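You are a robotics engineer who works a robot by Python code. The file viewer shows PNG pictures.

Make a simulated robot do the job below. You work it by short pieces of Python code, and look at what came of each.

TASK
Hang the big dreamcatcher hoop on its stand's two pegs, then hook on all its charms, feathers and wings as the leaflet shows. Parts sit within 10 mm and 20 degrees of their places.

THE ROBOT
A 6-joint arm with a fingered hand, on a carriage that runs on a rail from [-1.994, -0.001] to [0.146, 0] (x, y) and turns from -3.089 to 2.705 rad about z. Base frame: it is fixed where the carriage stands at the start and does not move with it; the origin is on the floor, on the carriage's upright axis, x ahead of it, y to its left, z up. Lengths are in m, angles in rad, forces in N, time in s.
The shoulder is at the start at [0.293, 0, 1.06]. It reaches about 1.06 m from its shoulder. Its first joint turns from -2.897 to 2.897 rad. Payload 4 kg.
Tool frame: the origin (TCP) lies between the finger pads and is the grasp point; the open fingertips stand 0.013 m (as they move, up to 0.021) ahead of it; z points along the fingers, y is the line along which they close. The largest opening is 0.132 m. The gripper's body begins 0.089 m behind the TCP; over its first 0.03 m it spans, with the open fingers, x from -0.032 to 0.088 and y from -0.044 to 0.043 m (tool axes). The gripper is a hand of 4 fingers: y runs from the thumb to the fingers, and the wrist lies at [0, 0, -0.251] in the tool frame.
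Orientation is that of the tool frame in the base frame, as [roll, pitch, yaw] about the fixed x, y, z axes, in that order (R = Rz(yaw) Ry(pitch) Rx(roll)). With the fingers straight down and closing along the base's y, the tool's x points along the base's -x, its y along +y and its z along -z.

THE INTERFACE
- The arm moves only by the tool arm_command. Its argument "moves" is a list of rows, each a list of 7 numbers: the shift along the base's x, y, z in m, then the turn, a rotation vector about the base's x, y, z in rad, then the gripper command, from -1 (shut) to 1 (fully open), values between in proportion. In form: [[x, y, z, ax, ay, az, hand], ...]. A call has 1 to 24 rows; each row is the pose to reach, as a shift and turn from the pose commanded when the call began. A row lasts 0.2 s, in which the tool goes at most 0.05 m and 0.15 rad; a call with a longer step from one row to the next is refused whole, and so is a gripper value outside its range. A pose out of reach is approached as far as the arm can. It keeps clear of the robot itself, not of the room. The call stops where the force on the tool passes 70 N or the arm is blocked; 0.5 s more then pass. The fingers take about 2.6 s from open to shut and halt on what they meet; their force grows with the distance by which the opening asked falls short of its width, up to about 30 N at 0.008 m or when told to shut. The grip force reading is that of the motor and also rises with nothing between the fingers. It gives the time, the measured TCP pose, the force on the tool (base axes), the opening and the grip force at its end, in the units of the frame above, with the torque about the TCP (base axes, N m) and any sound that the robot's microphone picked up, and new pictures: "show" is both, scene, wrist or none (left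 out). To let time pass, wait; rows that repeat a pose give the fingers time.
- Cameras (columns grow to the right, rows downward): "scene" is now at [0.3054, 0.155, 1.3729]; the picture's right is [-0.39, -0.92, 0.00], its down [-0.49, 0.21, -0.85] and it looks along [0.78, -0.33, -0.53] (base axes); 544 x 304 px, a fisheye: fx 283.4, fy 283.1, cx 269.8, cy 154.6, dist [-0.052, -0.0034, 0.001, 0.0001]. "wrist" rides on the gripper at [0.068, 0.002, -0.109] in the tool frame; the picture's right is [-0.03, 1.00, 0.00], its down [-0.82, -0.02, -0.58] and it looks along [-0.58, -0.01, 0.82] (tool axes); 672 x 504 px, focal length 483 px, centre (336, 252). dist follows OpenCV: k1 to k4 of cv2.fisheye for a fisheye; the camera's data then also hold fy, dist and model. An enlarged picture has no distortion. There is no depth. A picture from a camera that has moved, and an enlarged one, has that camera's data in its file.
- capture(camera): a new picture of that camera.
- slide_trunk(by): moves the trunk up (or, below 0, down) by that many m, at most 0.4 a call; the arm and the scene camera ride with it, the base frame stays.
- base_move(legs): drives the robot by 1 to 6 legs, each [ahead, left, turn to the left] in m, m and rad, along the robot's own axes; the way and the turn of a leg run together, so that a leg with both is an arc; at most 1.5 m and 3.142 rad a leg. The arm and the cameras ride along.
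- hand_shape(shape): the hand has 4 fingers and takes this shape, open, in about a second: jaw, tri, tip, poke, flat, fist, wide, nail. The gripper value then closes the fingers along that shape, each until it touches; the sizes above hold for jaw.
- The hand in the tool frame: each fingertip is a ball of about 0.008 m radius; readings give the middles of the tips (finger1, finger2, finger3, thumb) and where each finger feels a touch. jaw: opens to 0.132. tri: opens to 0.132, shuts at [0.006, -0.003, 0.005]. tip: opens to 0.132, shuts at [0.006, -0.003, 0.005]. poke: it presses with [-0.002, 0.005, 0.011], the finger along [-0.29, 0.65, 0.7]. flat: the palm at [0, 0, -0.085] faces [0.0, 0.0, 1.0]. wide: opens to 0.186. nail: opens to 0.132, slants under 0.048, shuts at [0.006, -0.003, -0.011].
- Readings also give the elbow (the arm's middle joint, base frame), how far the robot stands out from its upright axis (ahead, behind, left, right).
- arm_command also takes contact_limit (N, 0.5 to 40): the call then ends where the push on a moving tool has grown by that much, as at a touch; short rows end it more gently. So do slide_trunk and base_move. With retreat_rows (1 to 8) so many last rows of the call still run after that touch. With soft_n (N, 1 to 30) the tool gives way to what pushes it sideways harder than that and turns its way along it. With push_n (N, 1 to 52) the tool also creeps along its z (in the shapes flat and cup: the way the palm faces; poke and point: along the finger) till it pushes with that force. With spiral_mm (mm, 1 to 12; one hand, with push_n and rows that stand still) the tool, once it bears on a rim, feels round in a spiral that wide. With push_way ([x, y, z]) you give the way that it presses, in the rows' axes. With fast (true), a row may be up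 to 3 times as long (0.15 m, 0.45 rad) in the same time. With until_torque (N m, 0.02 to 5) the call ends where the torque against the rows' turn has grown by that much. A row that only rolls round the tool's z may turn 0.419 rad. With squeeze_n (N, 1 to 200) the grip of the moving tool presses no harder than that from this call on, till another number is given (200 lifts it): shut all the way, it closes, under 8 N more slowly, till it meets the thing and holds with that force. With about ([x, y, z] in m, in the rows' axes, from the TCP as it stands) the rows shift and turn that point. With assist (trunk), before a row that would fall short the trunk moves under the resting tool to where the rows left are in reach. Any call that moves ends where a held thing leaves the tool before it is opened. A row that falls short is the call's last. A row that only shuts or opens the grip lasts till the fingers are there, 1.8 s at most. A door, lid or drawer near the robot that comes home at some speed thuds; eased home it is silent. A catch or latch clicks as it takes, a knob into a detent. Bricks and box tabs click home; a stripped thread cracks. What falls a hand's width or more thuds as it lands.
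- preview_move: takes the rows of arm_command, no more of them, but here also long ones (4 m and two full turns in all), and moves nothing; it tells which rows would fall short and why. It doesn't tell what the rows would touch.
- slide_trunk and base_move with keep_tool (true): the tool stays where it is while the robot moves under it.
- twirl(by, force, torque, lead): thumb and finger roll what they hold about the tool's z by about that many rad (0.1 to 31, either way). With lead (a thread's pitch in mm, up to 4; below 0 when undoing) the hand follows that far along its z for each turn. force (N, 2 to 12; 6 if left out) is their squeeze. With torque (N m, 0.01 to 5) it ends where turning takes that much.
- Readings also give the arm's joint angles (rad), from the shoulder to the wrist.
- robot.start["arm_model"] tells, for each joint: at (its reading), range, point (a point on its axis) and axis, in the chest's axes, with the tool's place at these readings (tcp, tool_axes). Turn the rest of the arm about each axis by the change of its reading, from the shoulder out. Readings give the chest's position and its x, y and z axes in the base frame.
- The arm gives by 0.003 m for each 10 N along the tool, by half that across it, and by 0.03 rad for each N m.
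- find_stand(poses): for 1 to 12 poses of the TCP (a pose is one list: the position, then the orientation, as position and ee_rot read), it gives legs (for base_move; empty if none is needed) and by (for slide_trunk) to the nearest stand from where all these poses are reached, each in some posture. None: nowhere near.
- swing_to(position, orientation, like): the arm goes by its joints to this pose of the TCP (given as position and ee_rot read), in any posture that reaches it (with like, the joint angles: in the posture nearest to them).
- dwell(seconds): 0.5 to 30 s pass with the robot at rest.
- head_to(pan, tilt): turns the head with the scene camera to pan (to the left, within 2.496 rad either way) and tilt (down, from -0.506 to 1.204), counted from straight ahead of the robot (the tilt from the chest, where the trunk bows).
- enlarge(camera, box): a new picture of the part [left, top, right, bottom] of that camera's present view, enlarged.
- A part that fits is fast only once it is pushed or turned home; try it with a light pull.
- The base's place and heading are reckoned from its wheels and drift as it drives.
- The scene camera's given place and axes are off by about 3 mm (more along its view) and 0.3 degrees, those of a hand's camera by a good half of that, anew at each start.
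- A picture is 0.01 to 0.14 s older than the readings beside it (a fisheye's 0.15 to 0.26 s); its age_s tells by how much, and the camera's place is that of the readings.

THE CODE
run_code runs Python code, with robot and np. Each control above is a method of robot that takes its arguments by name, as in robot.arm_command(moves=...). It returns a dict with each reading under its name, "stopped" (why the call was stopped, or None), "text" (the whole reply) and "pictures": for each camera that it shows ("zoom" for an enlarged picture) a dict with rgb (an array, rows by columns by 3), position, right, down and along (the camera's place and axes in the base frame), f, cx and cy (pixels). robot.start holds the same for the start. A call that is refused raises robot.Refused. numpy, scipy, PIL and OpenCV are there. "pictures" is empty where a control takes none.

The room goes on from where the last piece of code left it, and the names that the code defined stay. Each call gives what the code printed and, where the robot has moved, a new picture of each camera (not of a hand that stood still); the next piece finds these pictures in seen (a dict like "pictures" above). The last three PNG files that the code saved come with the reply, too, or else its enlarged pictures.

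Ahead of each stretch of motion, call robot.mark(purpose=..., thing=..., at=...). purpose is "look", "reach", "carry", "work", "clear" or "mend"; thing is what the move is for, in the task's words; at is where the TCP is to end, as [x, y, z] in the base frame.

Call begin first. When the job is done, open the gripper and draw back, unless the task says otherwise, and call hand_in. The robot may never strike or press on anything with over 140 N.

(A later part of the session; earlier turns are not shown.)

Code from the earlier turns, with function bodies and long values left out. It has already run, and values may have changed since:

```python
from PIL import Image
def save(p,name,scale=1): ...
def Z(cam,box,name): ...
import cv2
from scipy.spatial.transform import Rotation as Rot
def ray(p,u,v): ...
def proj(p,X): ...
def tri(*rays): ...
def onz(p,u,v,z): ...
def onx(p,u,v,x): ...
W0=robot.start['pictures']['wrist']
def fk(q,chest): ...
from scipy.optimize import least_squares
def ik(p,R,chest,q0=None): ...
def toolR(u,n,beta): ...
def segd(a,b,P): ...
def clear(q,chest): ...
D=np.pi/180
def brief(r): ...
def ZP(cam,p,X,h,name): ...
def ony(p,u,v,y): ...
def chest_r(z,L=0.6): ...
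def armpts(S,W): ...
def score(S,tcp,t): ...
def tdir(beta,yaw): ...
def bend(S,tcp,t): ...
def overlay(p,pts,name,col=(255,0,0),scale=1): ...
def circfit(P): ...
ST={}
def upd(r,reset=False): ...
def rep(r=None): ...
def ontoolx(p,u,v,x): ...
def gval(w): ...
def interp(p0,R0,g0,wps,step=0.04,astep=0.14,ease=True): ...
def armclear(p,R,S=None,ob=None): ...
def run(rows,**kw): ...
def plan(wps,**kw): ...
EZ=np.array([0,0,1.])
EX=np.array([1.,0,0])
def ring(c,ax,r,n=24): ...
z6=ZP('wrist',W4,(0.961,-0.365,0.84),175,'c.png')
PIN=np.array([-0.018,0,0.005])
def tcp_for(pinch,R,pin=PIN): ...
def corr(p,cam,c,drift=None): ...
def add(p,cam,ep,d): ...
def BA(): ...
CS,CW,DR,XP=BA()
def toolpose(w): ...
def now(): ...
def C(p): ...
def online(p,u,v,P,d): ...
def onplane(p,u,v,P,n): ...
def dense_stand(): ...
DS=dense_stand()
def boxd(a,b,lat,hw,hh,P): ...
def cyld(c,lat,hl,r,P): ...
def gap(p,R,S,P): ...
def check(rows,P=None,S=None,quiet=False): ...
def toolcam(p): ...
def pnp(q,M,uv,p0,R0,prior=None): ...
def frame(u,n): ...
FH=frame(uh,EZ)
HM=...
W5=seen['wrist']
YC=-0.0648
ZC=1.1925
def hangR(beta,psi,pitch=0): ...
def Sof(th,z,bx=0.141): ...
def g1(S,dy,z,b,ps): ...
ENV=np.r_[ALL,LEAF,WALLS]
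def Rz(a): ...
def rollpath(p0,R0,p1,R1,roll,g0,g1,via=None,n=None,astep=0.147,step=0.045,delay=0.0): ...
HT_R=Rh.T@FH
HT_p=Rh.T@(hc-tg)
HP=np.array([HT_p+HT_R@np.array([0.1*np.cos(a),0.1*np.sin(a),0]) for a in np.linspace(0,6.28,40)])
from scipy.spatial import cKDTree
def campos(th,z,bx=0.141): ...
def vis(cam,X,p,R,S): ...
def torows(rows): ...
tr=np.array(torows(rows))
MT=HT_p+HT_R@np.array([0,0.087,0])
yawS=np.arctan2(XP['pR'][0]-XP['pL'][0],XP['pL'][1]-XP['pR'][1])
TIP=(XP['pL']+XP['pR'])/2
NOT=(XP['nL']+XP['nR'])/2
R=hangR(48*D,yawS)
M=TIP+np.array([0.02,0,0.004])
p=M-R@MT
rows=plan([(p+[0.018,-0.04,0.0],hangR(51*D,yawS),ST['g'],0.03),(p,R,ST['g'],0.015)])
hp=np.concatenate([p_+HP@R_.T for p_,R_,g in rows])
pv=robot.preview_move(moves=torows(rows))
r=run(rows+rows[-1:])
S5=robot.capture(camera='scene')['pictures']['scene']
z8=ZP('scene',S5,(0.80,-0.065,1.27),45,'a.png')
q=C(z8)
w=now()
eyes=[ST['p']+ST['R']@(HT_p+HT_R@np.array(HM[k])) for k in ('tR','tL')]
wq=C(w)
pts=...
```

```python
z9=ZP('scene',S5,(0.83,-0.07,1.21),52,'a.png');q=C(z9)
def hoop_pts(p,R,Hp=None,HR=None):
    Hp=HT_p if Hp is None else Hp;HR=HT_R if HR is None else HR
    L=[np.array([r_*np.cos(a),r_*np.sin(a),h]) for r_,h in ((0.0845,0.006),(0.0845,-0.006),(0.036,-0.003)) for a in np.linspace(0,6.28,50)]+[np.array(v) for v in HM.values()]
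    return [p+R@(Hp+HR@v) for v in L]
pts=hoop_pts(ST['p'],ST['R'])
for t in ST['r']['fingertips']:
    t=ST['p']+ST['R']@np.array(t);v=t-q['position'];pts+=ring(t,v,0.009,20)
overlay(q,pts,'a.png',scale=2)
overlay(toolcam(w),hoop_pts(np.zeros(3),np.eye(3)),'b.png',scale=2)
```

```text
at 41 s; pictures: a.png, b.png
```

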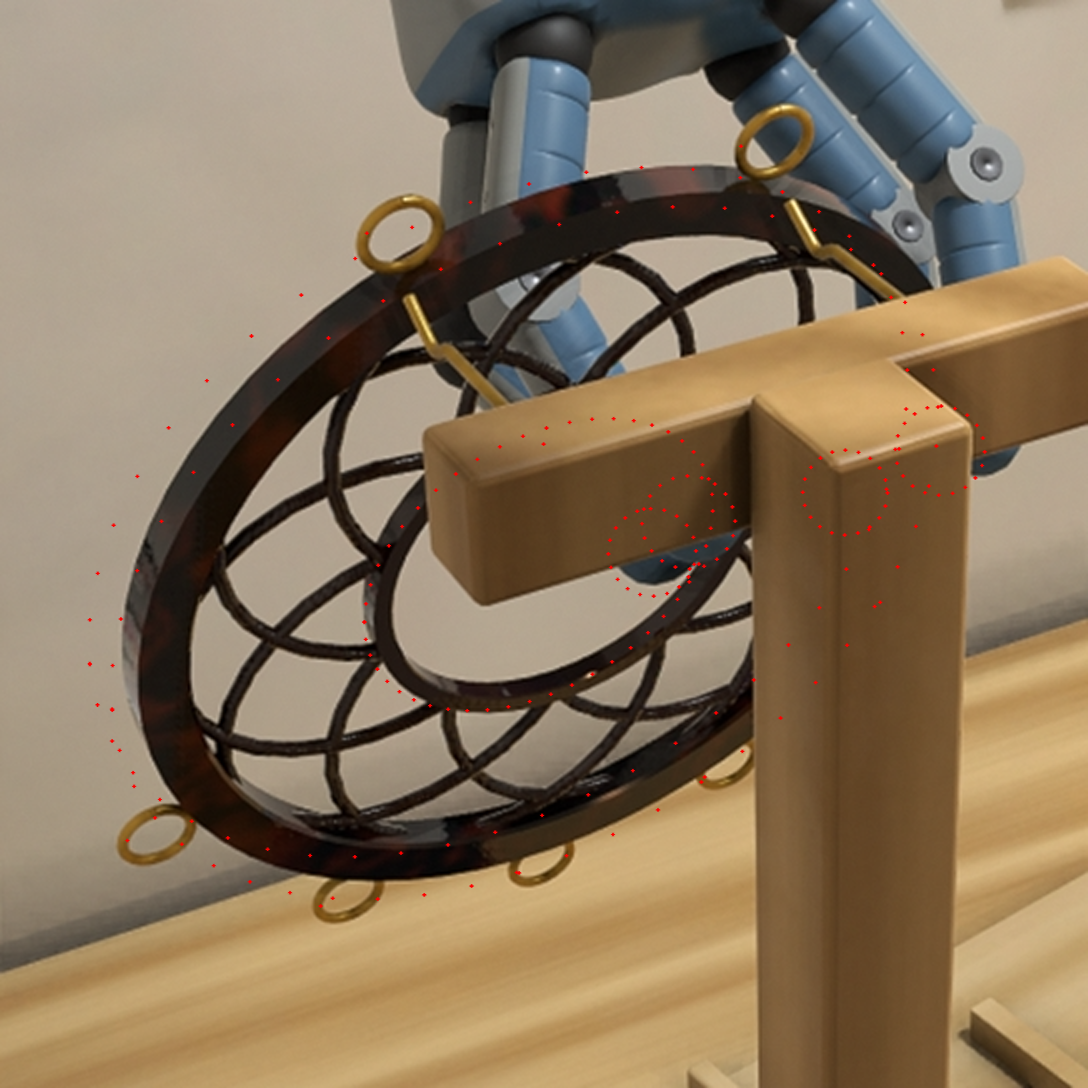

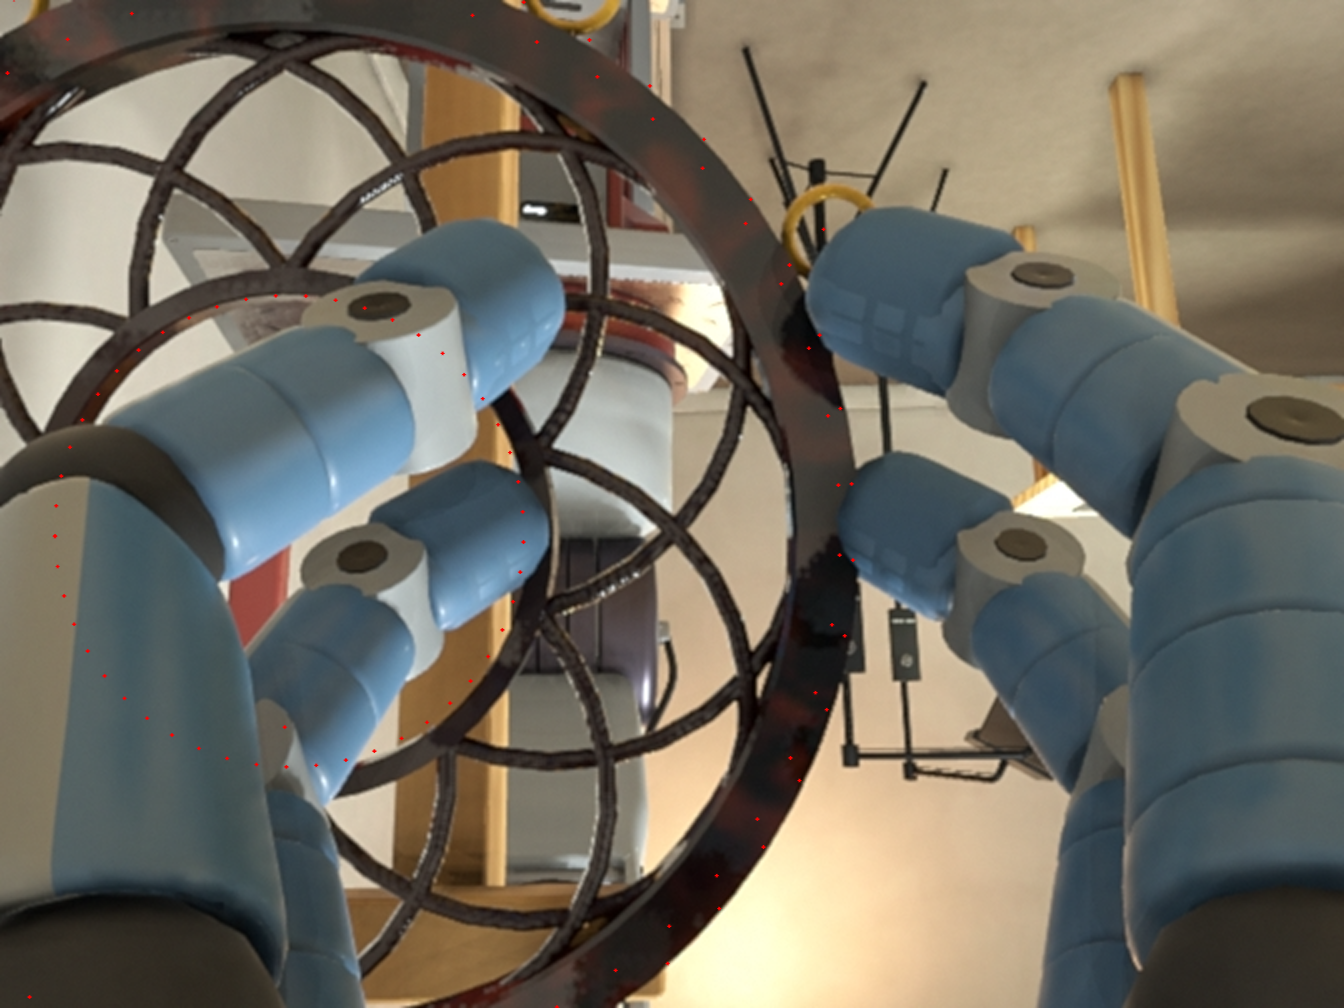

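```python
def linedist(qc,A,B,uv):
    a=proj(qc,A);b=proj(qc,B);d=(b-a)/np.linalg.norm(b-a);e=np.array(uv)-a;return d[0]*e[1]-d[1]*e[0]
def movecam(qt,p,R):
    q=dict(qt);q['position']=p+R@qt['position']
    for k in ('right','down','along'): q[k]=R@qt[k]
    return q
wt=toolcam(w);q=C(z9)
so={'tR':(200,116.5),'tL':(387.5,70),'b5':(78,417),'b4':(174,448.5),'b3':(270.5,430.5),'b2':(363,382.5)}
def f(x):
    p=ST['p']+x[:3];R=Rot.from_rotvec(x[3:6]).as_matrix()@ST['R'];Hp=HT_p+x[6:9];HR=Rot.from_rotvec(x[9:12]).as_matrix()@HT_R
    res=[(proj(q,p+R@(Hp+HR@np.array(HM[k])))-v)/1.5 for k,v in so.items()]
    qc=movecam(wt,p,R)
    L=[linedist(qc,np.array([0.7255,-0.0555,1.1]),np.array([0.7255,-0.0555,1.27]),v) for v in ((211.5,50),(197,400))]+[linedist(qc,np.array([0.7035,-0.0775,1.1]),np.array([0.7035,-0.0775,1.27]),v) for v in ((259.5,50),(253,400))]+[linedist(qc,np.array([0.727,-0.12,1.2745]),np.array([0.727,-0.01,1.2745]),v)/2 for v in ((180,445),(300,442))]
    res.append(proj(wt,Hp+HR@np.array(HM['b1']))-(415.5,116.5))
    return np.r_[np.concatenate(res),np.array(L)/1.5,x[:3]/0.004,x[3:6]/0.005,x[6:9]/0.001,x[9:12]/0.015]
s=least_squares(f,np.zeros(12));x=s.x;print(x,np.round(s.fun,1))
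p=ST['p']+x[:3];R=Rot.from_rotvec(x[3:6]).as_matrix()@ST['R'];Hp=HT_p+x[6:9];HR=Rot.from_rotvec(x[9:12]).as_matrix()@HT_R
print([p+R@(Hp+HR@np.array(HM[k])) for k in ('tR','tL')],(R@HR).T)
cov=np.linalg.inv(s.jac.T@s.jac);print(np.sqrt(np.diag(cov)))
```

```text
[-0.0031 -0.0032  0.0018 -0.0009 -0.0029 -0.0086 -0.0011  0.0012  0.0004 -0.0116  0.0139 -0.0055] [-0.2 -0.5 -0.5  0.4 -0.6  0.2 -0.9 -0.  -0.3  0.2  0.6  0.2  0.7 -0.   0.5  0.1 -1.6 -1.9 -0.4 -0.  -0.8 -0.8  0.5 -0.2 -0.6 -1.7 -1.1  1.2  0.4
 -0.8  0.9 -0.4]
[array([ 0.8101, -0.0347,  1.2928]), array([ 0.8108, -0.1041,  1.2932])] [[-0.0105  0.9999 -0.0057]
 [-0.2395  0.003   0.9709]
 [ 0.9708  0.0115  0.2394]]
[0.0017 0.0006 0.001  0.0031 0.0044 0.0035 0.0005 0.0003 0.0008 0.0059 0.0056 0.0052]
at 41 s; pictures: none, as the robot has not moved
```

```python
Mnow=p+R@(Hp+HR@np.array([0,0.087,0]));HTp2,HTR2=Hp,HR;MT=Hp+HR@np.array([0,0.087,0])
OFF=Mnow-(ST['cp']+ST['cR']@MT);print('offset',OFF)
def hoop_pose(M,b): R=hangR(b*D,yawS);return (np.array(M)-OFF-R@MT,R,ST['g'])
rows=plan([hoop_pose(TIP+[0.008,0,0.0025],47)+(0.005,),hoop_pose(TIP+[0.000,0,0.0],45)+(0.004,)]);check(rows)
r=run(rows+rows[-1:],contact_limit=3);rep()
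S5=robot.capture(camera='scene')['pictures']['scene']
z8=ZP('scene',S5,(0.795,-0.065,1.285),32,'a.png');q=C(z8)
print([proj(q,XP[k]) for k in ('pL','pR','nL','nR')])
```

```text
offset [-0.0035 -0.0036  0.0004]
5 rows; gaps upper/elbow/fore/hand [0.1168 0.1454 0.1195 0.0812] bend 1.91..1.92 reach 0.686
t 42.4 stop None p [0.8324, -0.1213, 1.1917] F [-0.6, 0.3, -1.3] w 0.0325 gf 0.0 
  q [-0.093, 0.651, 0.0, 1.356, -0.091, 1.911, 1.454] chest [0.3671, -0.0464, 1.18] elbow [0.6549, -0.078, 1.4938] base [0.1452, 0.0024, -0.207]
[array([133.8014, 296.3015]), array([408.3472, 228.1814]), array([151.8149, 334.0173]), array([427.3552, 263.0565])]
at 42 s; pictures: scene, wrist, a.png
```

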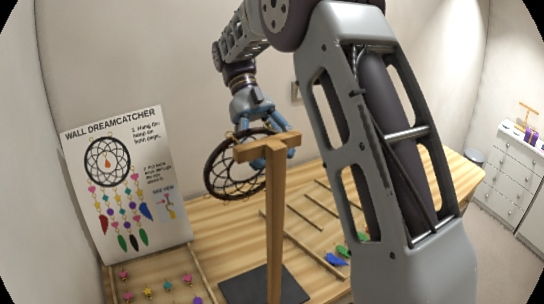

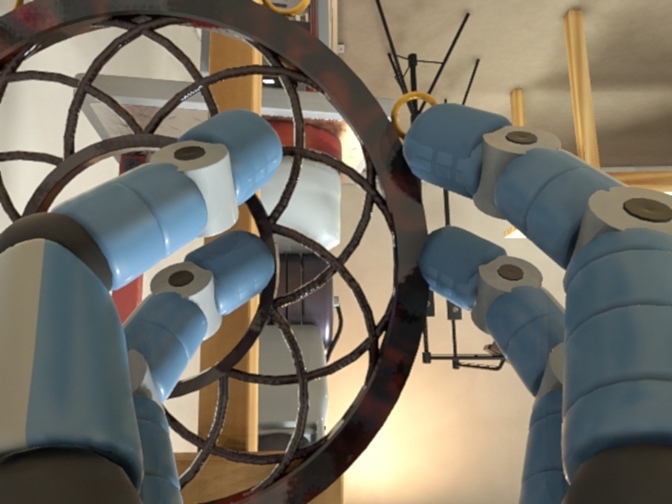

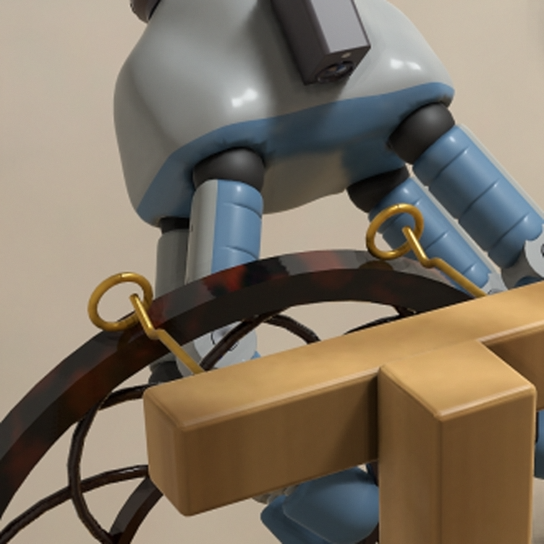

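```python
e1=onx(q,120,301,0.797);e2=onx(q,395,232,0.7975);print(e1,e2)
OFF=OFF+np.array([0.001,0.0022,-0.0008])
rows=plan([hoop_pose(TIP+[-0.002,0,-0.0005],43.5)+(0.004,),hoop_pose(NOT+[0.0,0,0.0],39)+(0.004,)]);check(rows)
r=run(rows+rows[-1:],contact_limit=3);rep()
S5=robot.capture(camera='scene')['pictures']['scene']
z8=ZP('scene',S5,(0.795,-0.065,1.285),26,'a.png');q=C(z8)
print([proj(q,XP[k]) for k in ('pL','pR','nL','nR')])
```

```text
[ 0.797  -0.0271  1.2873] [ 0.7975 -0.0967  1.2878]
7 rows; gaps upper/elbow/fore/hand [0.1143 0.1427 0.1043 0.0718] bend 1.92..1.96 reach 0.674
t 44.3 stop None p [0.8114, -0.1239, 1.1865] F [0.6, -0.2, -0.1] w 0.0325 gf 0.1 
  q [-0.087, 0.668, 0.0, 1.4, -0.106, 1.955, 1.452] chest [0.3671, -0.0463, 1.18] elbow [0.6628, -0.0789, 1.4869] base [0.1452, 0.0024, -0.207]
[array([132.8014, 294.8015]), array([407.3472, 226.6814]), array([150.8149, 332.5173]), array([426.3552, 261.5565])]
at 44 s; pictures: scene, wrist, a.png
```

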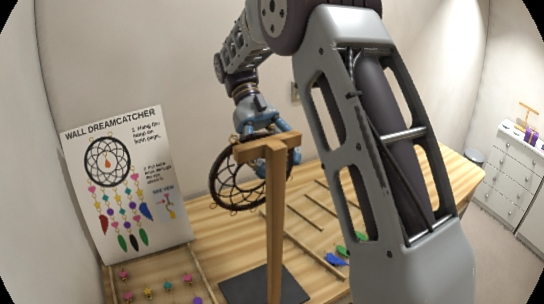

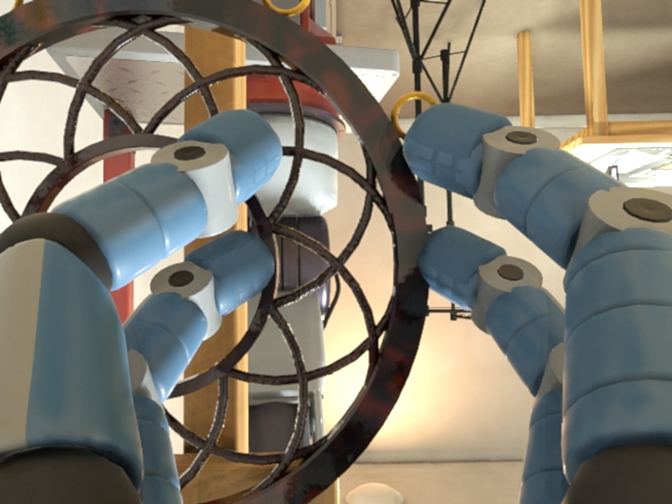

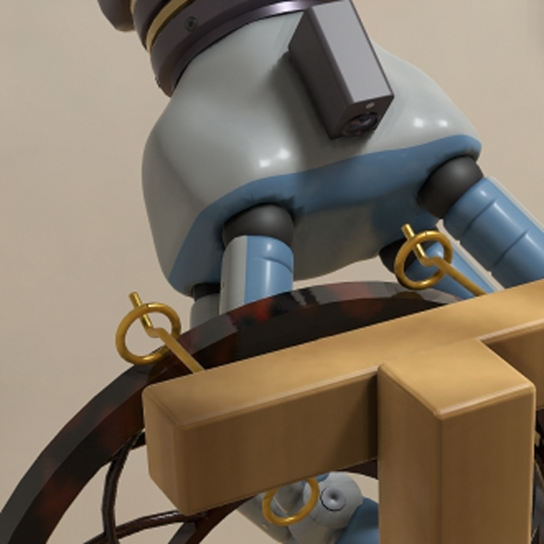

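```python
rows=plan([hoop_pose(NOT+[0.0,0,-0.004],35.7)+(0.002,)],astep=0.02);check(rows)
r=run(rows+rows[-1:]*2,contact_limit=2.5);rep();print(r.get('mean force'))
robot.mark(purpose='clear',thing='hoop',at=list(map(float,ST['cp']+[0.05,0,0.01])))
p,R=ST['cp'],ST['cR']
r=run([(p,R,gval(0.044)),(p,R,gval(0.052)),(p,R,gval(0.064))]);rep();print(r.get('touch'))
R2=hangR(46*D,yawS);pin=p+R@PIN
rows=plan([(tcp_for(pin+[0.018,0,0.002],hangR(40*D,yawS)),hangR(40*D,yawS),ST['g'],0.009),(tcp_for(pin+[0.045,0,0.0],R2),R2,ST['g'],0.015)]);check(rows)
r=run(rows);rep()
S5=robot.capture(camera='scene')['pictures']['scene']
z8=ZP('scene',S5,(0.795,-0.065,1.285),26,'a.png');z9=ZP('scene',S5,(0.79,-0.065,1.19),55,'b.png')
```

```text
4 rows; gaps upper/elbow/fore/hand [0.1067 0.1344 0.0958 0.072 ] bend 1.97..1.99 reach 0.665
t 45.6 stop None p [0.8062, -0.1236, 1.1788] F [-0.4, 0.2, -1.0] w 0.0325 gf 0.0 
  q [-0.089, 0.693, 0.0, 1.403, -0.11, 1.984, 1.452] chest [0.367, -0.0463, 1.18] elbow [0.6671, -0.0832, 1.4797] base [0.1452, 0.0024, -0.207]
[-0.32, 0.03, -0.68]
t 48.8 stop None p [0.8063, -0.1236, 1.179] F [-0.4, 0.0, 0.0] w 0.063 gf 0.0 
  q [-0.087, 0.693, 0.0, 1.401, -0.11, 1.986, 1.452] chest [0.367, -0.0463, 1.18] elbow [0.6671, -0.0832, 1.4797] base [0.1452, 0.0024, -0.207]
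None
5 rows; gaps upper/elbow/fore/hand [0.1042 0.1315 0.0994 0.0764] bend 1.92..1.98 reach 0.690
t 50.3 stop None p [0.8518, -0.1245, 1.1835] F [0.2, -0.5, -0.4] w 0.0633 gf 0.1 
  q [-0.091, 0.702, 0.0, 1.281, -0.093, 1.92, 1.452] chest [0.367, -0.0463, 1.18] elbow [0.6708, -0.0795, 1.4776] base [0.1452, 0.0024, -0.207]
at 50 s; pictures: scene, wrist, a.png, b.png
```

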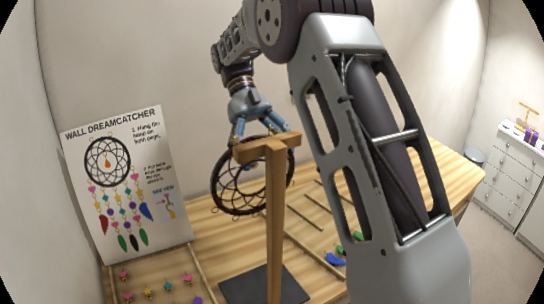

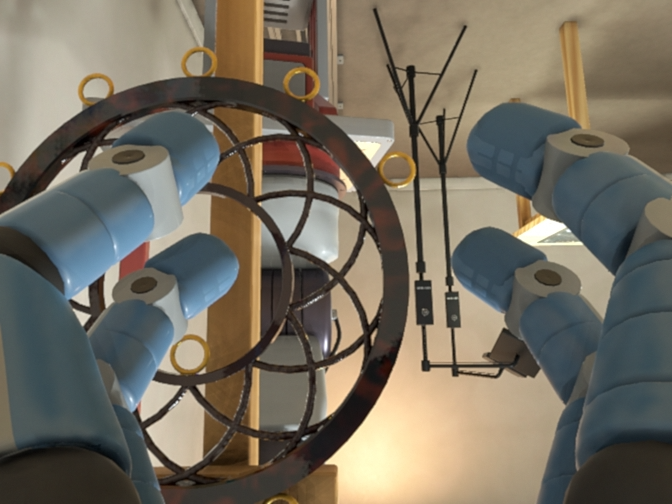

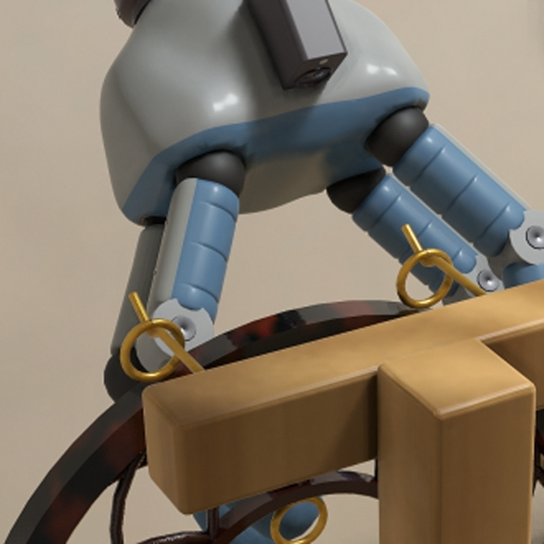

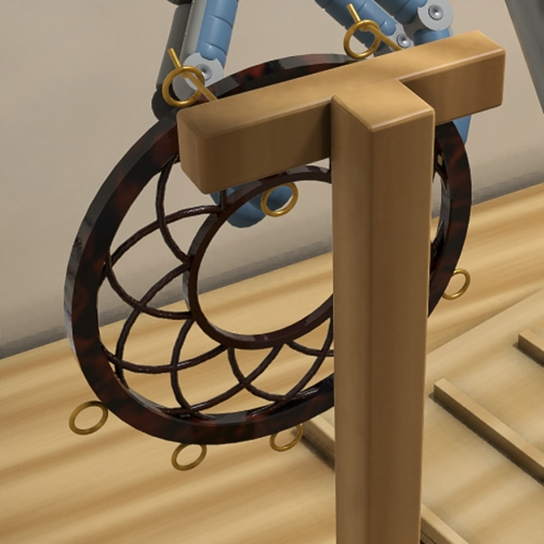

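```python
w=now();d={'b1':(397,170),'b2':(301,84),'b3':(199,63),'b4':(96,89),'in':(190,355)}
pt,Rt,e=pnp(toolcam(w),[HM[k] for k in d],list(d.values()),ST['R'].T@(np.array([0.786,YC,ZC])-ST['p']),ST['R'].T@frame(EZ,EX),prior=np.array([1,1,1,.01,.01,.01]))
print(ST['p']+ST['R']@pt,(ST['R']@Rt).T,e,'by cmd',ST['cp']+ST['cR']@pt)
HANG=ST['cp']+ST['cR']@pt
EYE={k:HANG+frame(EZ,EX)@np.array(HM[k]) for k in HM};print(EYE)
Rp=toolR(EX,EZ,35*D);p=tcp_for((0.899,0.109,0.822+0.055),Rp)
robot.mark(purpose='reach',thing='heart charm',at=list(map(float,tcp_for((0.899,0.109,0.822),Rp))))
r=upd(robot.base_move(legs=[[0,0,0.46]]),True);rep()
r=upd(robot.head_to(pan=-0.55,tilt=0.75))
rows=rollpath(ST['cp'],ST['cR'],p,Rp,-np.pi,ST['g'],gval(0.044),via=[np.array([0.86,0.17,1.0])],n=24);c=check(rows,ENV)
pv=robot.preview_move(moves=torows(rows));print(pv['text'])
assert 'every row is in reach' in pv['text'] and c[:,:4].min()>0.02
r=run(rows);rep();print(ST['cp'])
```

```text
[ 0.7929 -0.0668  1.1894] [[-0.0002  1.      0.0018]
 [-0.0082 -0.0018  1.    ]
 [ 1.      0.0002  0.0082]] 0.6321767202733852 by cmd [ 0.7919 -0.064   1.1904]
{'tL': array([ 0.7919, -0.0987,  1.2774]), 'tR': array([ 0.7919, -0.0293,  1.2774]), 'in': array([ 0.7919, -0.064 ,  1.2196]), 'b1': array([ 0.7919, -0.146 ,  1.1473]), 'b2': array([ 0.7919, -0.1078,  1.1089]), 'b3': array([ 0.7919, -0.064 ,  1.0982]), 'b4': array([ 0.7919, -0.0202,  1.1089]), 'b5': array([0.7919, 0.018 , 1.1473])}
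t 52.1 stop None p [0.8338, 0.207, 1.1831] F [0.3, 0.1, 0.7] w 0.0634 gf 0.1 
  q [-0.091, 0.702, 0.0, 1.283, -0.093, 1.92, 1.452] chest [0.3649, 0.0595, 1.1795] elbow [0.6484, 0.1629, 1.4763] base [0.1413, -0.0027, 0.257]
24 rows; gaps upper/elbow/fore/hand [0.0491 0.0411 0.0582 0.0598] bend 1.33..1.89 reach 0.686
every row is in reach
fingertips at the last pose, as now bent (base frame): [[0.869, 0.148, 0.897], [0.899, 0.148, 0.877], [0.899, 0.068, 0.877], [0.869, 0.068, 0.898]]
t 58.5 stop None p [0.8894, 0.1087, 0.8918] F [0.5, 0.4, -0.7] w 0.0443 gf 0.0 
  q [0.183, 1.061, 0.0, 1.353, 0.042, 1.335, -1.52] chest [0.3648, 0.0596, 1.1795] elbow [0.7543, 0.0875, 1.3536] base [0.1412, -0.0028, 0.257]
[0.8871 0.109  0.8914]
at 58 s; pictures: scene, wrist
```

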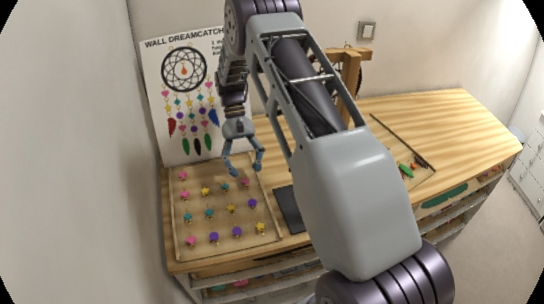

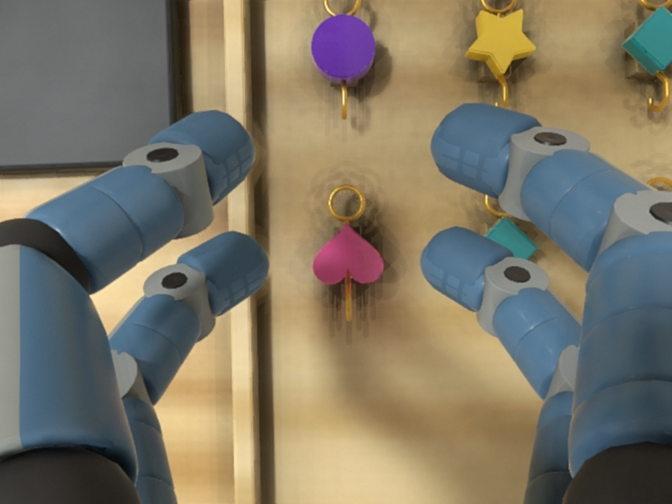

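```python
W7=seen['wrist'];S7=seen['scene']
za1=Z('wrist',[248,175,448,325],'a.png');save(za1,'a.png',2)
za2=Z('wrist',[472,0,672,150],'b.png');save(za2,'b.png',2)
za3=ZP('scene',S7,(0.815,0.236,0.825),42,'c.png');save(za3,'c.png',2)
```

```text
at 58 s; pictures: a.png, b.png, c.png
```

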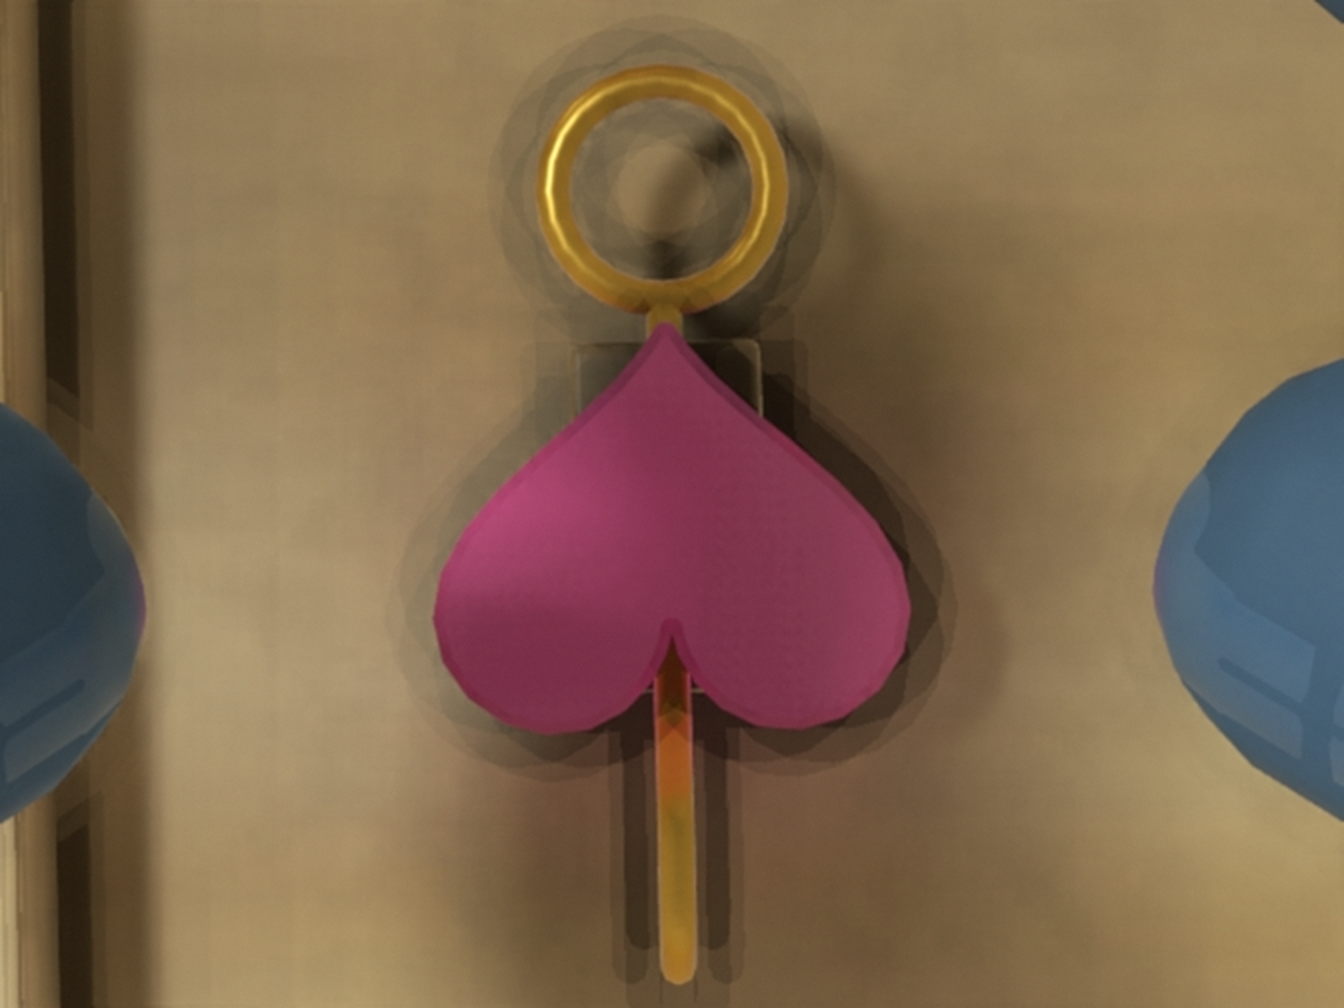

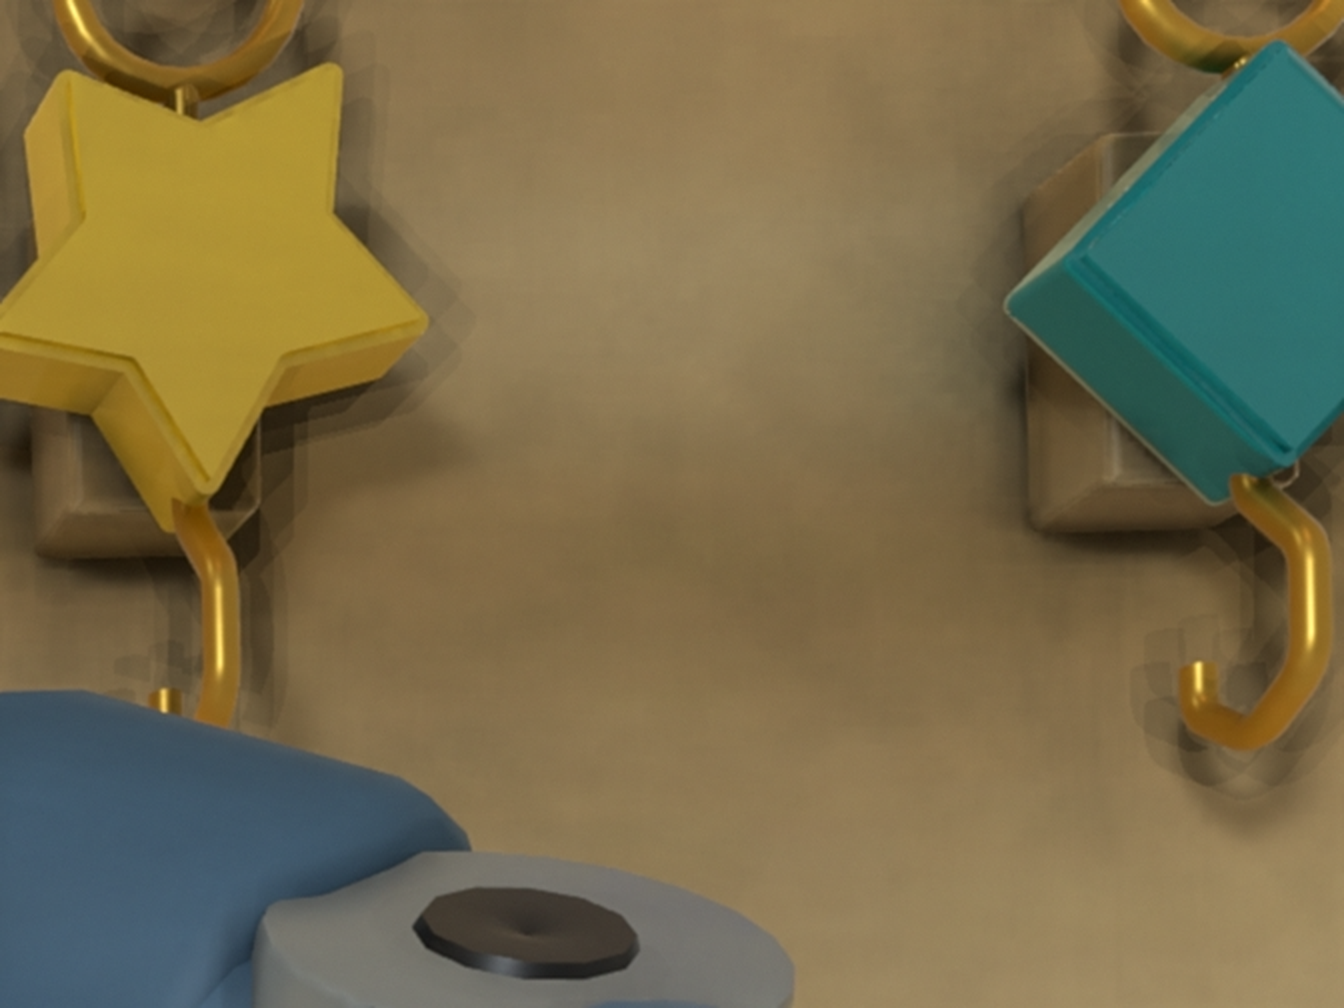

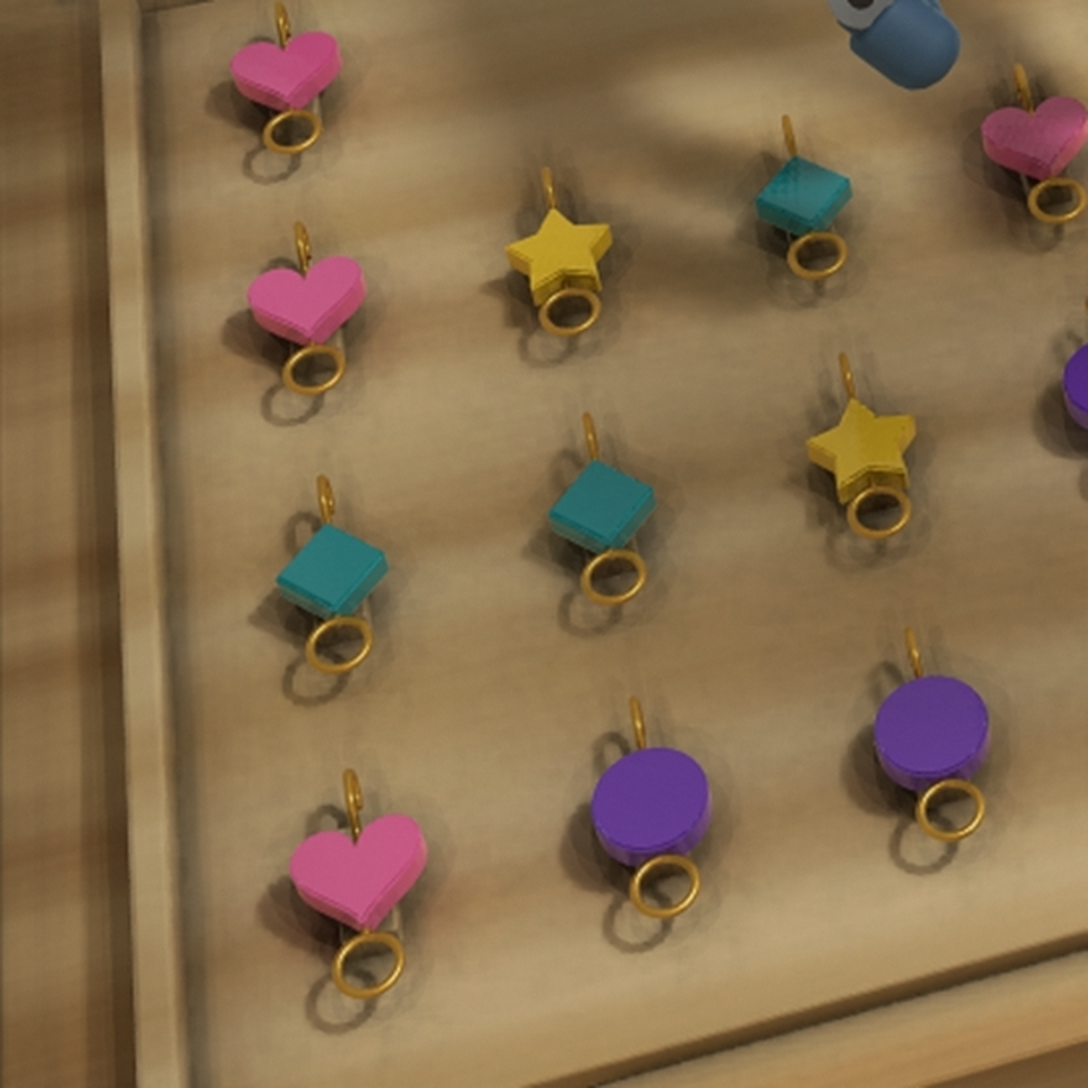

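```python
a1,a2,a3=C(za1),C(za2),C(za3)
print('h4 eye',tri(ray(a1,331.5,95),ray(a3,528,100)))
print('d2 top corner',tri(ray(a2,644,229),ray(a3,299,230)),'s2 pt',tri(ray(a2,104,243),ray(a3,428,200)))
print('eye dia in z6',[np.linalg.norm(onz(C(z6),*a,0.83)-onz(C(z6),*b,0.83)) for a,b in (((288.5,21),(330,21)),((516.5,147),(557.5,147)),((167.5,54),(209.5,54)))])
ze=0.822
print('eye',onz(a1,331.5,95,ze),np.linalg.norm(onz(a1,269,95,ze)-onz(a1,394,95,ze)),np.linalg.norm(onz(a1,285,95,ze)-onz(a1,377,95,ze)))
print('heart',[onz(a1,*v,ze+0.004) for v in ((217,310),(455,302),(333,161),(275,367),(400,364))],'hook top',onz(a1,339,492,ze))
top=onz(a2,644,229,ze+0.0045);print(top,onz(a2,638,21,ze+0.0045),onz(a2,537,130,ze+0.0045));y0=top[1]
print('thick',ony(a2,608,251,y0))
for v in ((622,243),(653,270),(655,325),(622,364),(600,350),(599,331)): print(v,ony(a2,*v,y0))
print('pedestal',onx(a2,552,242,0.83),tri(ray(a1,286,172),ray(a3,513,93)))
print('star',[onz(a2,*v,ze+0.0045) for v in ((35,35),(168,33),(214,161),(104,245),(0,166),(42,107),(166,106))])
print('circle',[onz(C(W7),*v,ze+0.0045) for v in ((311,47),(375.5,47),(343,14),(343,81))],onz(C(W7),344,119,ze))
for k,v in {'h1':(292,131),'h2':(313,369),'d1':(339,644),'h3':(368,964),'s1':(569,311),'d2':(614,576),'c1':(664,886),'d3':(817,254),'s2':(878,511),'c2':(950,809),'h4':(1056,200)}.items(): print(k,onz(a3,v[0]/2,v[1]/2,ze))
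```

```text
h4 eye (array([0.878 , 0.1097, 0.8243]), [0.0013479804430432943, 0.0013479804430433162])
d2 top corner (array([0.8274, 0.2361, 0.8278]), [0.0011377246141355535, 0.0011377246141354605]) s2 pt (array([0.8272, 0.1727, 0.8273]), [0.0015417585359580386, 0.0015417585359580994])
eye dia in z6 [np.float64(0.014693292867034628), np.float64(0.01499681306977528), np.float64(0.01504090842780731)]
eye [0.878 0.111 0.822] 0.015365890181190296 0.0113094226775539
heart [array([0.904 , 0.0967, 0.826 ]), array([0.9036, 0.1254, 0.826 ]), array([0.8863, 0.111 , 0.826 ]), array([0.911 , 0.1035, 0.826 ]), array([0.9109, 0.1186, 0.826 ])] hook top [0.9269 0.111  0.822 ]
[0.8273 0.2381 0.8265] [0.8027 0.2378 0.8265] [0.8153 0.2258 0.8265]
thick [0.8275 0.2381 0.8198]
(622, 243) [0.8275 0.2381 0.8225]
(653, 270) [0.8327 0.2381 0.828 ]
(655, 325) [0.8392 0.2381 0.8282]
(622, 364) [0.842  0.2381 0.8222]
(600, 350) [0.8391 0.2381 0.818 ]
(599, 331) [0.8367 0.2381 0.8179]
pedestal [0.83   0.2248 0.8307] (array([0.8878, 0.1097, 0.8203]), [0.0045874927912911, 0.004587492791291124])
star [array([0.8024, 0.1668, 0.8265]), array([0.8026, 0.1825, 0.8265]), array([0.8179, 0.1877, 0.8265]), array([0.8275, 0.1745, 0.8265]), array([0.8178, 0.1624, 0.8265]), array([0.811 , 0.1675, 0.8265]), array([0.8112, 0.1821, 0.8265])]
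circle [array([0.8151, 0.0978, 0.8265]), array([0.8158, 0.1238, 0.8265]), array([0.8022, 0.1109, 0.8265]), array([0.8291, 0.1104, 0.8265])] [0.8432 0.1106 0.822 ]
h1 [0.9634 0.3008 0.822 ]
h2 [0.8798 0.3009 0.822 ]
d1 [0.7961 0.3006 0.822 ]
h3 [0.7127 0.3005 0.822 ]
s1 [0.8797 0.2365 0.822 ]
d2 [0.7962 0.2362 0.822 ]
c1 [0.7125 0.2364 0.822 ]
d3 [0.8799 0.1721 0.822 ]
s2 [0.7963 0.1722 0.822 ]
c2 [0.7128 0.172  0.822 ]
h4 [0.8798 0.108  0.822 ]
at 58 s; pictures: none, as the robot has not moved
```

```python
from scipy.optimize import minimize
from scipy.ndimage import map_coordinates, gaussian_filter
def projN(q,X):
    d=np.atleast_2d(X)-q['position'];z=d@q['along'];return np.c_[q['cx']+q['f']*(d@q['right'])/z,q['cy']+q['f']*(d@q['down'])/z],z
def grads(q,s):
    lab=cv2.cvtColor(np.asarray(q['rgb']).astype('uint8'),cv2.COLOR_RGB2LAB).astype(float);lab[...,0]*=0.4
    return [gaussian_filter(lab,(s,s,0),order=o) *s for o in ((0,1,0),(1,0,0))]
def edge(G,pts,nrm,clip=5.):
    co=[pts[:,1]-0.5,pts[:,0]-0.5];v=np.stack([map_coordinates(G[0][...,k],co,order=1)*nrm[:,0]+map_coordinates(G[1][...,k],co,order=1)*nrm[:,1] for k in range(3)],1)
    return np.tanh(np.linalg.norm(v,axis=1)/clip)
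ANG=np.linspace(0,2*np.pi,64,endpoint=False);RR,RW=0.0065,0.001
def ringpts(q,c,F):
    P=c+RR*(np.outer(np.cos(ANG),F[:,0])+np.outer(np.sin(ANG),F[:,1]));uv,z=projN(q,P);t=np.roll(uv,-1,0)-np.roll(uv,1,0);t/=np.linalg.norm(t,axis=1)[:,None];n=np.c_[t[:,1],-t[:,0]];w=(q['f']*RW/z)[:,None]
    return np.r_[uv+w*n,uv-w*n],np.r_[n,n]
def fitring(q,c0,F,rng=0.006,yaw=False):
    v=c0-q['position'];dist=np.linalg.norm(v);v/=dist;a=np.cross(v,q['down']);a/=np.linalg.norm(a);b=np.cross(v,a);px=q['f']/dist*0.001
    G1=grads(q,0.3*px);G2=grads(q,max(1.2,0.13*px))
    def pose(x): return q['position']+(v*dist+a*x[0]*1e-3+b*x[1]*1e-3)*(1+x[2]*1e-3/dist),(F@Rot.from_rotvec([0,x[3]*0.03,0]).as_matrix() if len(x)>3 else F)
    def sc(x,G): return -edge(G,*ringpts(q,*pose(x))).mean()
    g=np.arange(-rng*1e3,rng*1e3+.1,0.6);cand=sorted((sc((i,j,0),G1),i,j) for i in g for j in g)[:4];best=None
    for s_,i,j in cand:
        x=np.array([i,j,0.]+([0.] if yaw else []));st=np.diag([0.4,0.4,4]+([3] if yaw else []))
        for G in (G1,G2): r_=minimize(sc,x,args=(G,),method='Nelder-Mead',options=dict(initial_simplex=np.r_[[x],x+st],xatol=0.02,fatol=1e-4));x=r_.x;st=st/2
        if best is None or r_.fun<best.fun: best=r_
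    c,F2=pose(best.x);return c,F2,-best.fun
def draw(q,items,name,scale=1):
    im=np.ascontiguousarray(np.asarray(q['rgb']).astype('uint8')).copy()
    for uv,col in items:
        for c in uv:
            if np.all(np.abs(c)<3000): cv2.circle(im,(int(round((c[0]-.5)*8)),int(round((c[1]-.5)*8))),9,col,-1,cv2.LINE_AA,3)
    im=Image.fromarray(im)
    if scale!=1: im=im.resize((int(im.width*scale),int(im.height*scale)),Image.LANCZOS)
    im.save(name)
def wzoom(Xt,h):
    c=proj(toolcam(W0),Xt);hv=h*0.75;c=np.clip(c,[h,hv],[672-h,504-hv])
    return toolcam(robot.enlarge(camera='wrist',box=[int(c[0]-h),int(c[1]-hv),int(c[0]-h)+2*h,int(c[1]-hv)+int(2*hv)])['pictures']['zoom'])
def T(X): return ST['cR'].T@(np.array(X)-ST['cp'])
def B(Xt): return ST['cp']+ST['cR']@Xt
q=toolcam(za1);Ft=ST['cR'].T@frame(EX,EZ)
c,F2,s=fitring(q,T((0.879,0.109,0.824)),Ft);print(B(c),s)
def onplane_t(q,uv,P,n): return onplane(q,uv[0],uv[1],P,n)
draw(q,[(ringpts(q,c,F2)[0],(255,0,0))],'a.png')
q6=toolcam(z6);p6,R6=toolpose(z6)
for k in ('b2','b3','b4','in'):
    c6,_,s=fitring(q6,R6.T@(XP[k]-p6),R6.T@FH,0.002);print(k,p6+R6@c6,XP[k],s)
q5=toolcam(W5);p5,R5=toolpose(W5)
for k in ('b1','b2','b3','b4'):
    c6,_,s=fitring(q5,R5.T@(XP[k]-p5),R5.T@FH,0.003);print(k,p5+R5@c6,XP[k],s)
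```

```text
[0.8769 0.1114 0.8273] 0.8659303725683525
b2 [ 0.8846 -0.3452  0.8327] [ 0.8843 -0.3439  0.8298] 0.8990019410103539
b3 [ 0.8841 -0.3891  0.8195] [ 0.8819 -0.3888  0.8299] 0.8863850425601345
b4 [ 0.8998 -0.4295  0.8346] [ 0.9005 -0.4298  0.8297] 0.9115986872822854
in [ 1.0003 -0.3673  0.833 ] [ 1.0014 -0.3669  0.83  ] 0.9543133374606388
b1 [ 0.9168 -0.2982  0.8335] [ 0.9151 -0.2991  0.8297] 0.8392927446585792
b2 [ 0.8857 -0.3423  0.831 ] [ 0.8843 -0.3439  0.8298] 0.7318495554079872
b3 [ 0.8794 -0.3905  0.8211] [ 0.8819 -0.3888  0.8299] 0.7513878619270041
b4 [ 0.8987 -0.4328  0.8215] [ 0.9005 -0.4298  0.8297] 0.8414009678606589
at 58 s; pictures: a.png
```

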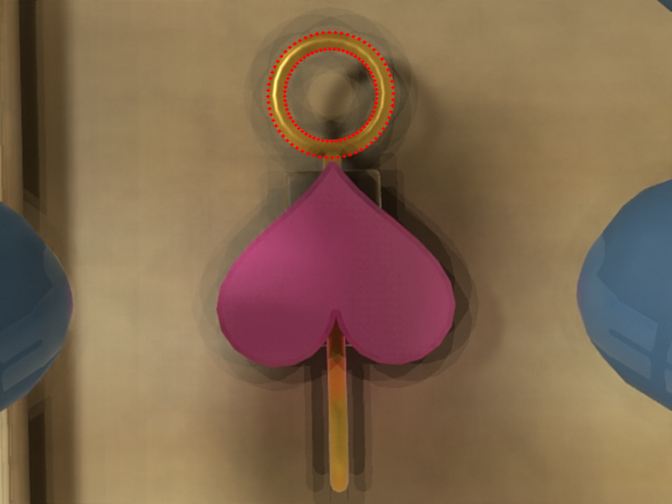

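```python
ZE=0.826;EU=-0.0197
def rayz_t(q,uv,z):
    o,d=ray(q,*uv);o=B(o);d=ST['cR']@d;return o+d*(z-o[2])/d[2]
eye=rayz_t(q,proj(q,c),ZE);top=rayz_t(q,(339,492),ZE);u=(top-eye)/np.linalg.norm(top-eye);print(eye,top,u,np.linalg.norm(top-eye))
cen=eye-EU*u;pin=cen+0.0055*u
Rp=toolR(u,EZ,35*D);tg=tcp_for(pin,Rp)
rows=plan([(tg+[0,0,0.018],Rp,gval(0.042),0.02),(tg+[0,0,0.005],Rp,gval(0.042),0.013),(tg,Rp,gval(0.042))]);check(rows,ENV)
r=run(rows);rep()
q=wzoom(PIN,100);Ft=ST['cR'].T@frame(u,EZ);c,F2,s=fitring(q,T(eye),Ft,0.004);print(B(c),s,'exp',eye)
tips=[np.array(t) for t in r['fingertips']]
draw(q,[(ringpts(q,c,F2)[0],(255,0,0)),(projN(q,[tips[1],tips[2],T(pin),T(top)])[0],(0,255,0))],'a.png')
```

```text
[0.8768 0.1114 0.826 ] [0.9247 0.1114 0.826 ] [ 1.     -0.0008  0.    ] 0.04783323366866111
4 rows; gaps upper/elbow/fore/hand [0.0487 0.0389 0.0494 0.0476] bend 1.29..1.32 reach 0.685
t 59.7 stop None p [0.8888, 0.111, 0.8396] F [-0.2, -0.3, 0.2] w 0.0415 gf 0.1 
  q [0.178, 1.155, 0.0, 1.311, 0.044, 1.285, -1.517] chest [0.3649, 0.0595, 1.1795] elbow [0.7674, 0.0916, 1.3163] base [0.1413, -0.0028, 0.257]
[0.8785 0.1107 0.8231] 0.4393072078883098 exp [0.8768 0.1114 0.826 ]
at 60 s; pictures: scene, wrist, a.png
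```

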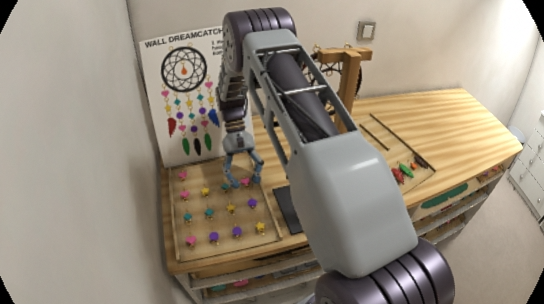

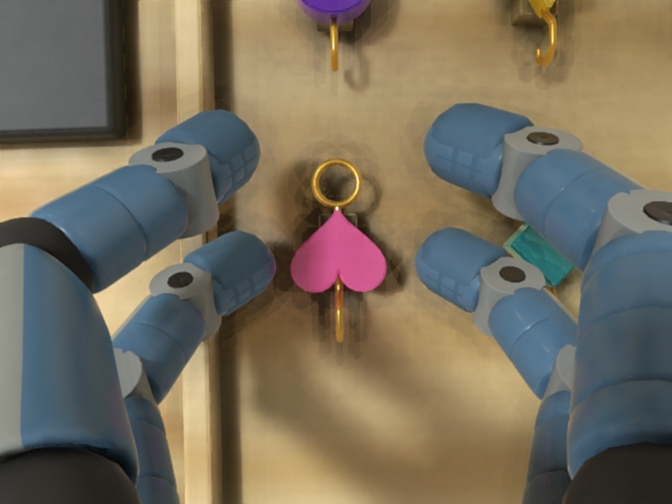

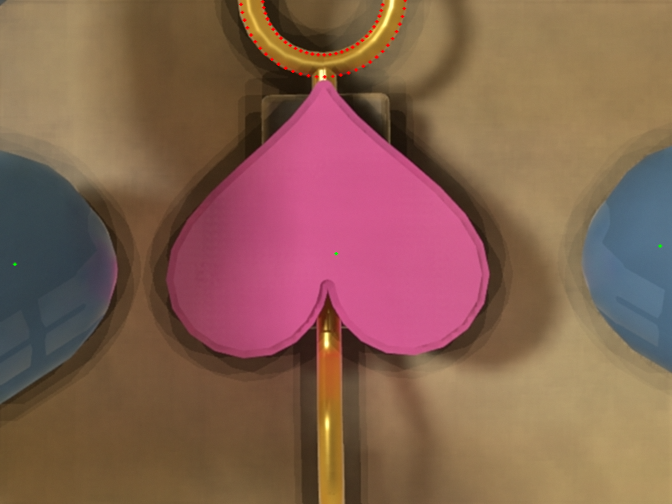

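```python
PINV=np.array([-0.018,0.0012,0.005])
q=wzoom(T(cen+0.002*u),128);c,F2,s=fitring(q,T(eye),Ft,0.004);print(B(c),s)
eye2=rayz_t(q,proj(q,c),0.825);pin=eye2+(0.0197+0.0058)*u
tg=tcp_for(pin,Rp,PINV);print(tg-ST['cp'])
r=run([(tg,Rp,gval(0.042)),(tg,Rp,gval(0.032)),(tg,Rp,gval(0.020))]);print(r['width'],r['fingertips'],r.get('touch'))
robot.mark(purpose='carry',thing='heart charm',at=[0.81,-0.146,1.12])
r=run(plan([(tg+[0,0,0.008],Rp,ST['g']),(tg+[-0.002,0.002,0.03],Rp,ST['g'])]));rep();print(r['fingertips'],r.get('touch'))
q=wzoom(PIN+np.array([0.002,0,0.001]),128);c,F2,s=fitring(q,PINV-Ft[:,1]*0.0255,Ft,0.004);print(Ft.T@(c-PINV),s)
draw(q,[(ringpts(q,c,F2)[0],(255,0,0)),(projN(q,[PINV])[0],(0,255,0))],'a.png')
```

```text
[0.8787 0.1107 0.8259] 0.9203342852725247
[ 0.0021 -0.0019 -0.001 ]
0.0186 [[0.0181, 0.0162, 0.0054], [-0.0183, 0.0192, 0.0066], [-0.0184, -0.0179, 0.0052], [0.0185, -0.0174, 0.0049]] None
t 62.6 stop None p [0.8921, 0.112, 0.87] F [-0.6, -0.7, -0.3] w 0.0194 gf 0.0 
  q [0.178, 1.107, 0.0, 1.325, 0.044, 1.318, -1.515] chest [0.365, 0.0595, 1.1795] elbow [0.7607, 0.0925, 1.3341] base [0.1413, -0.0028, 0.257]
[[0.0175, 0.0178, 0.0044], [-0.0189, 0.018, 0.0052], [-0.0184, -0.0179, 0.0052], [0.0181, -0.018, 0.0052]] None
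[-0.0043 -0.0186  0.003 ] 0.4539787614204822
at 63 s; pictures: scene, wrist, a.png
```

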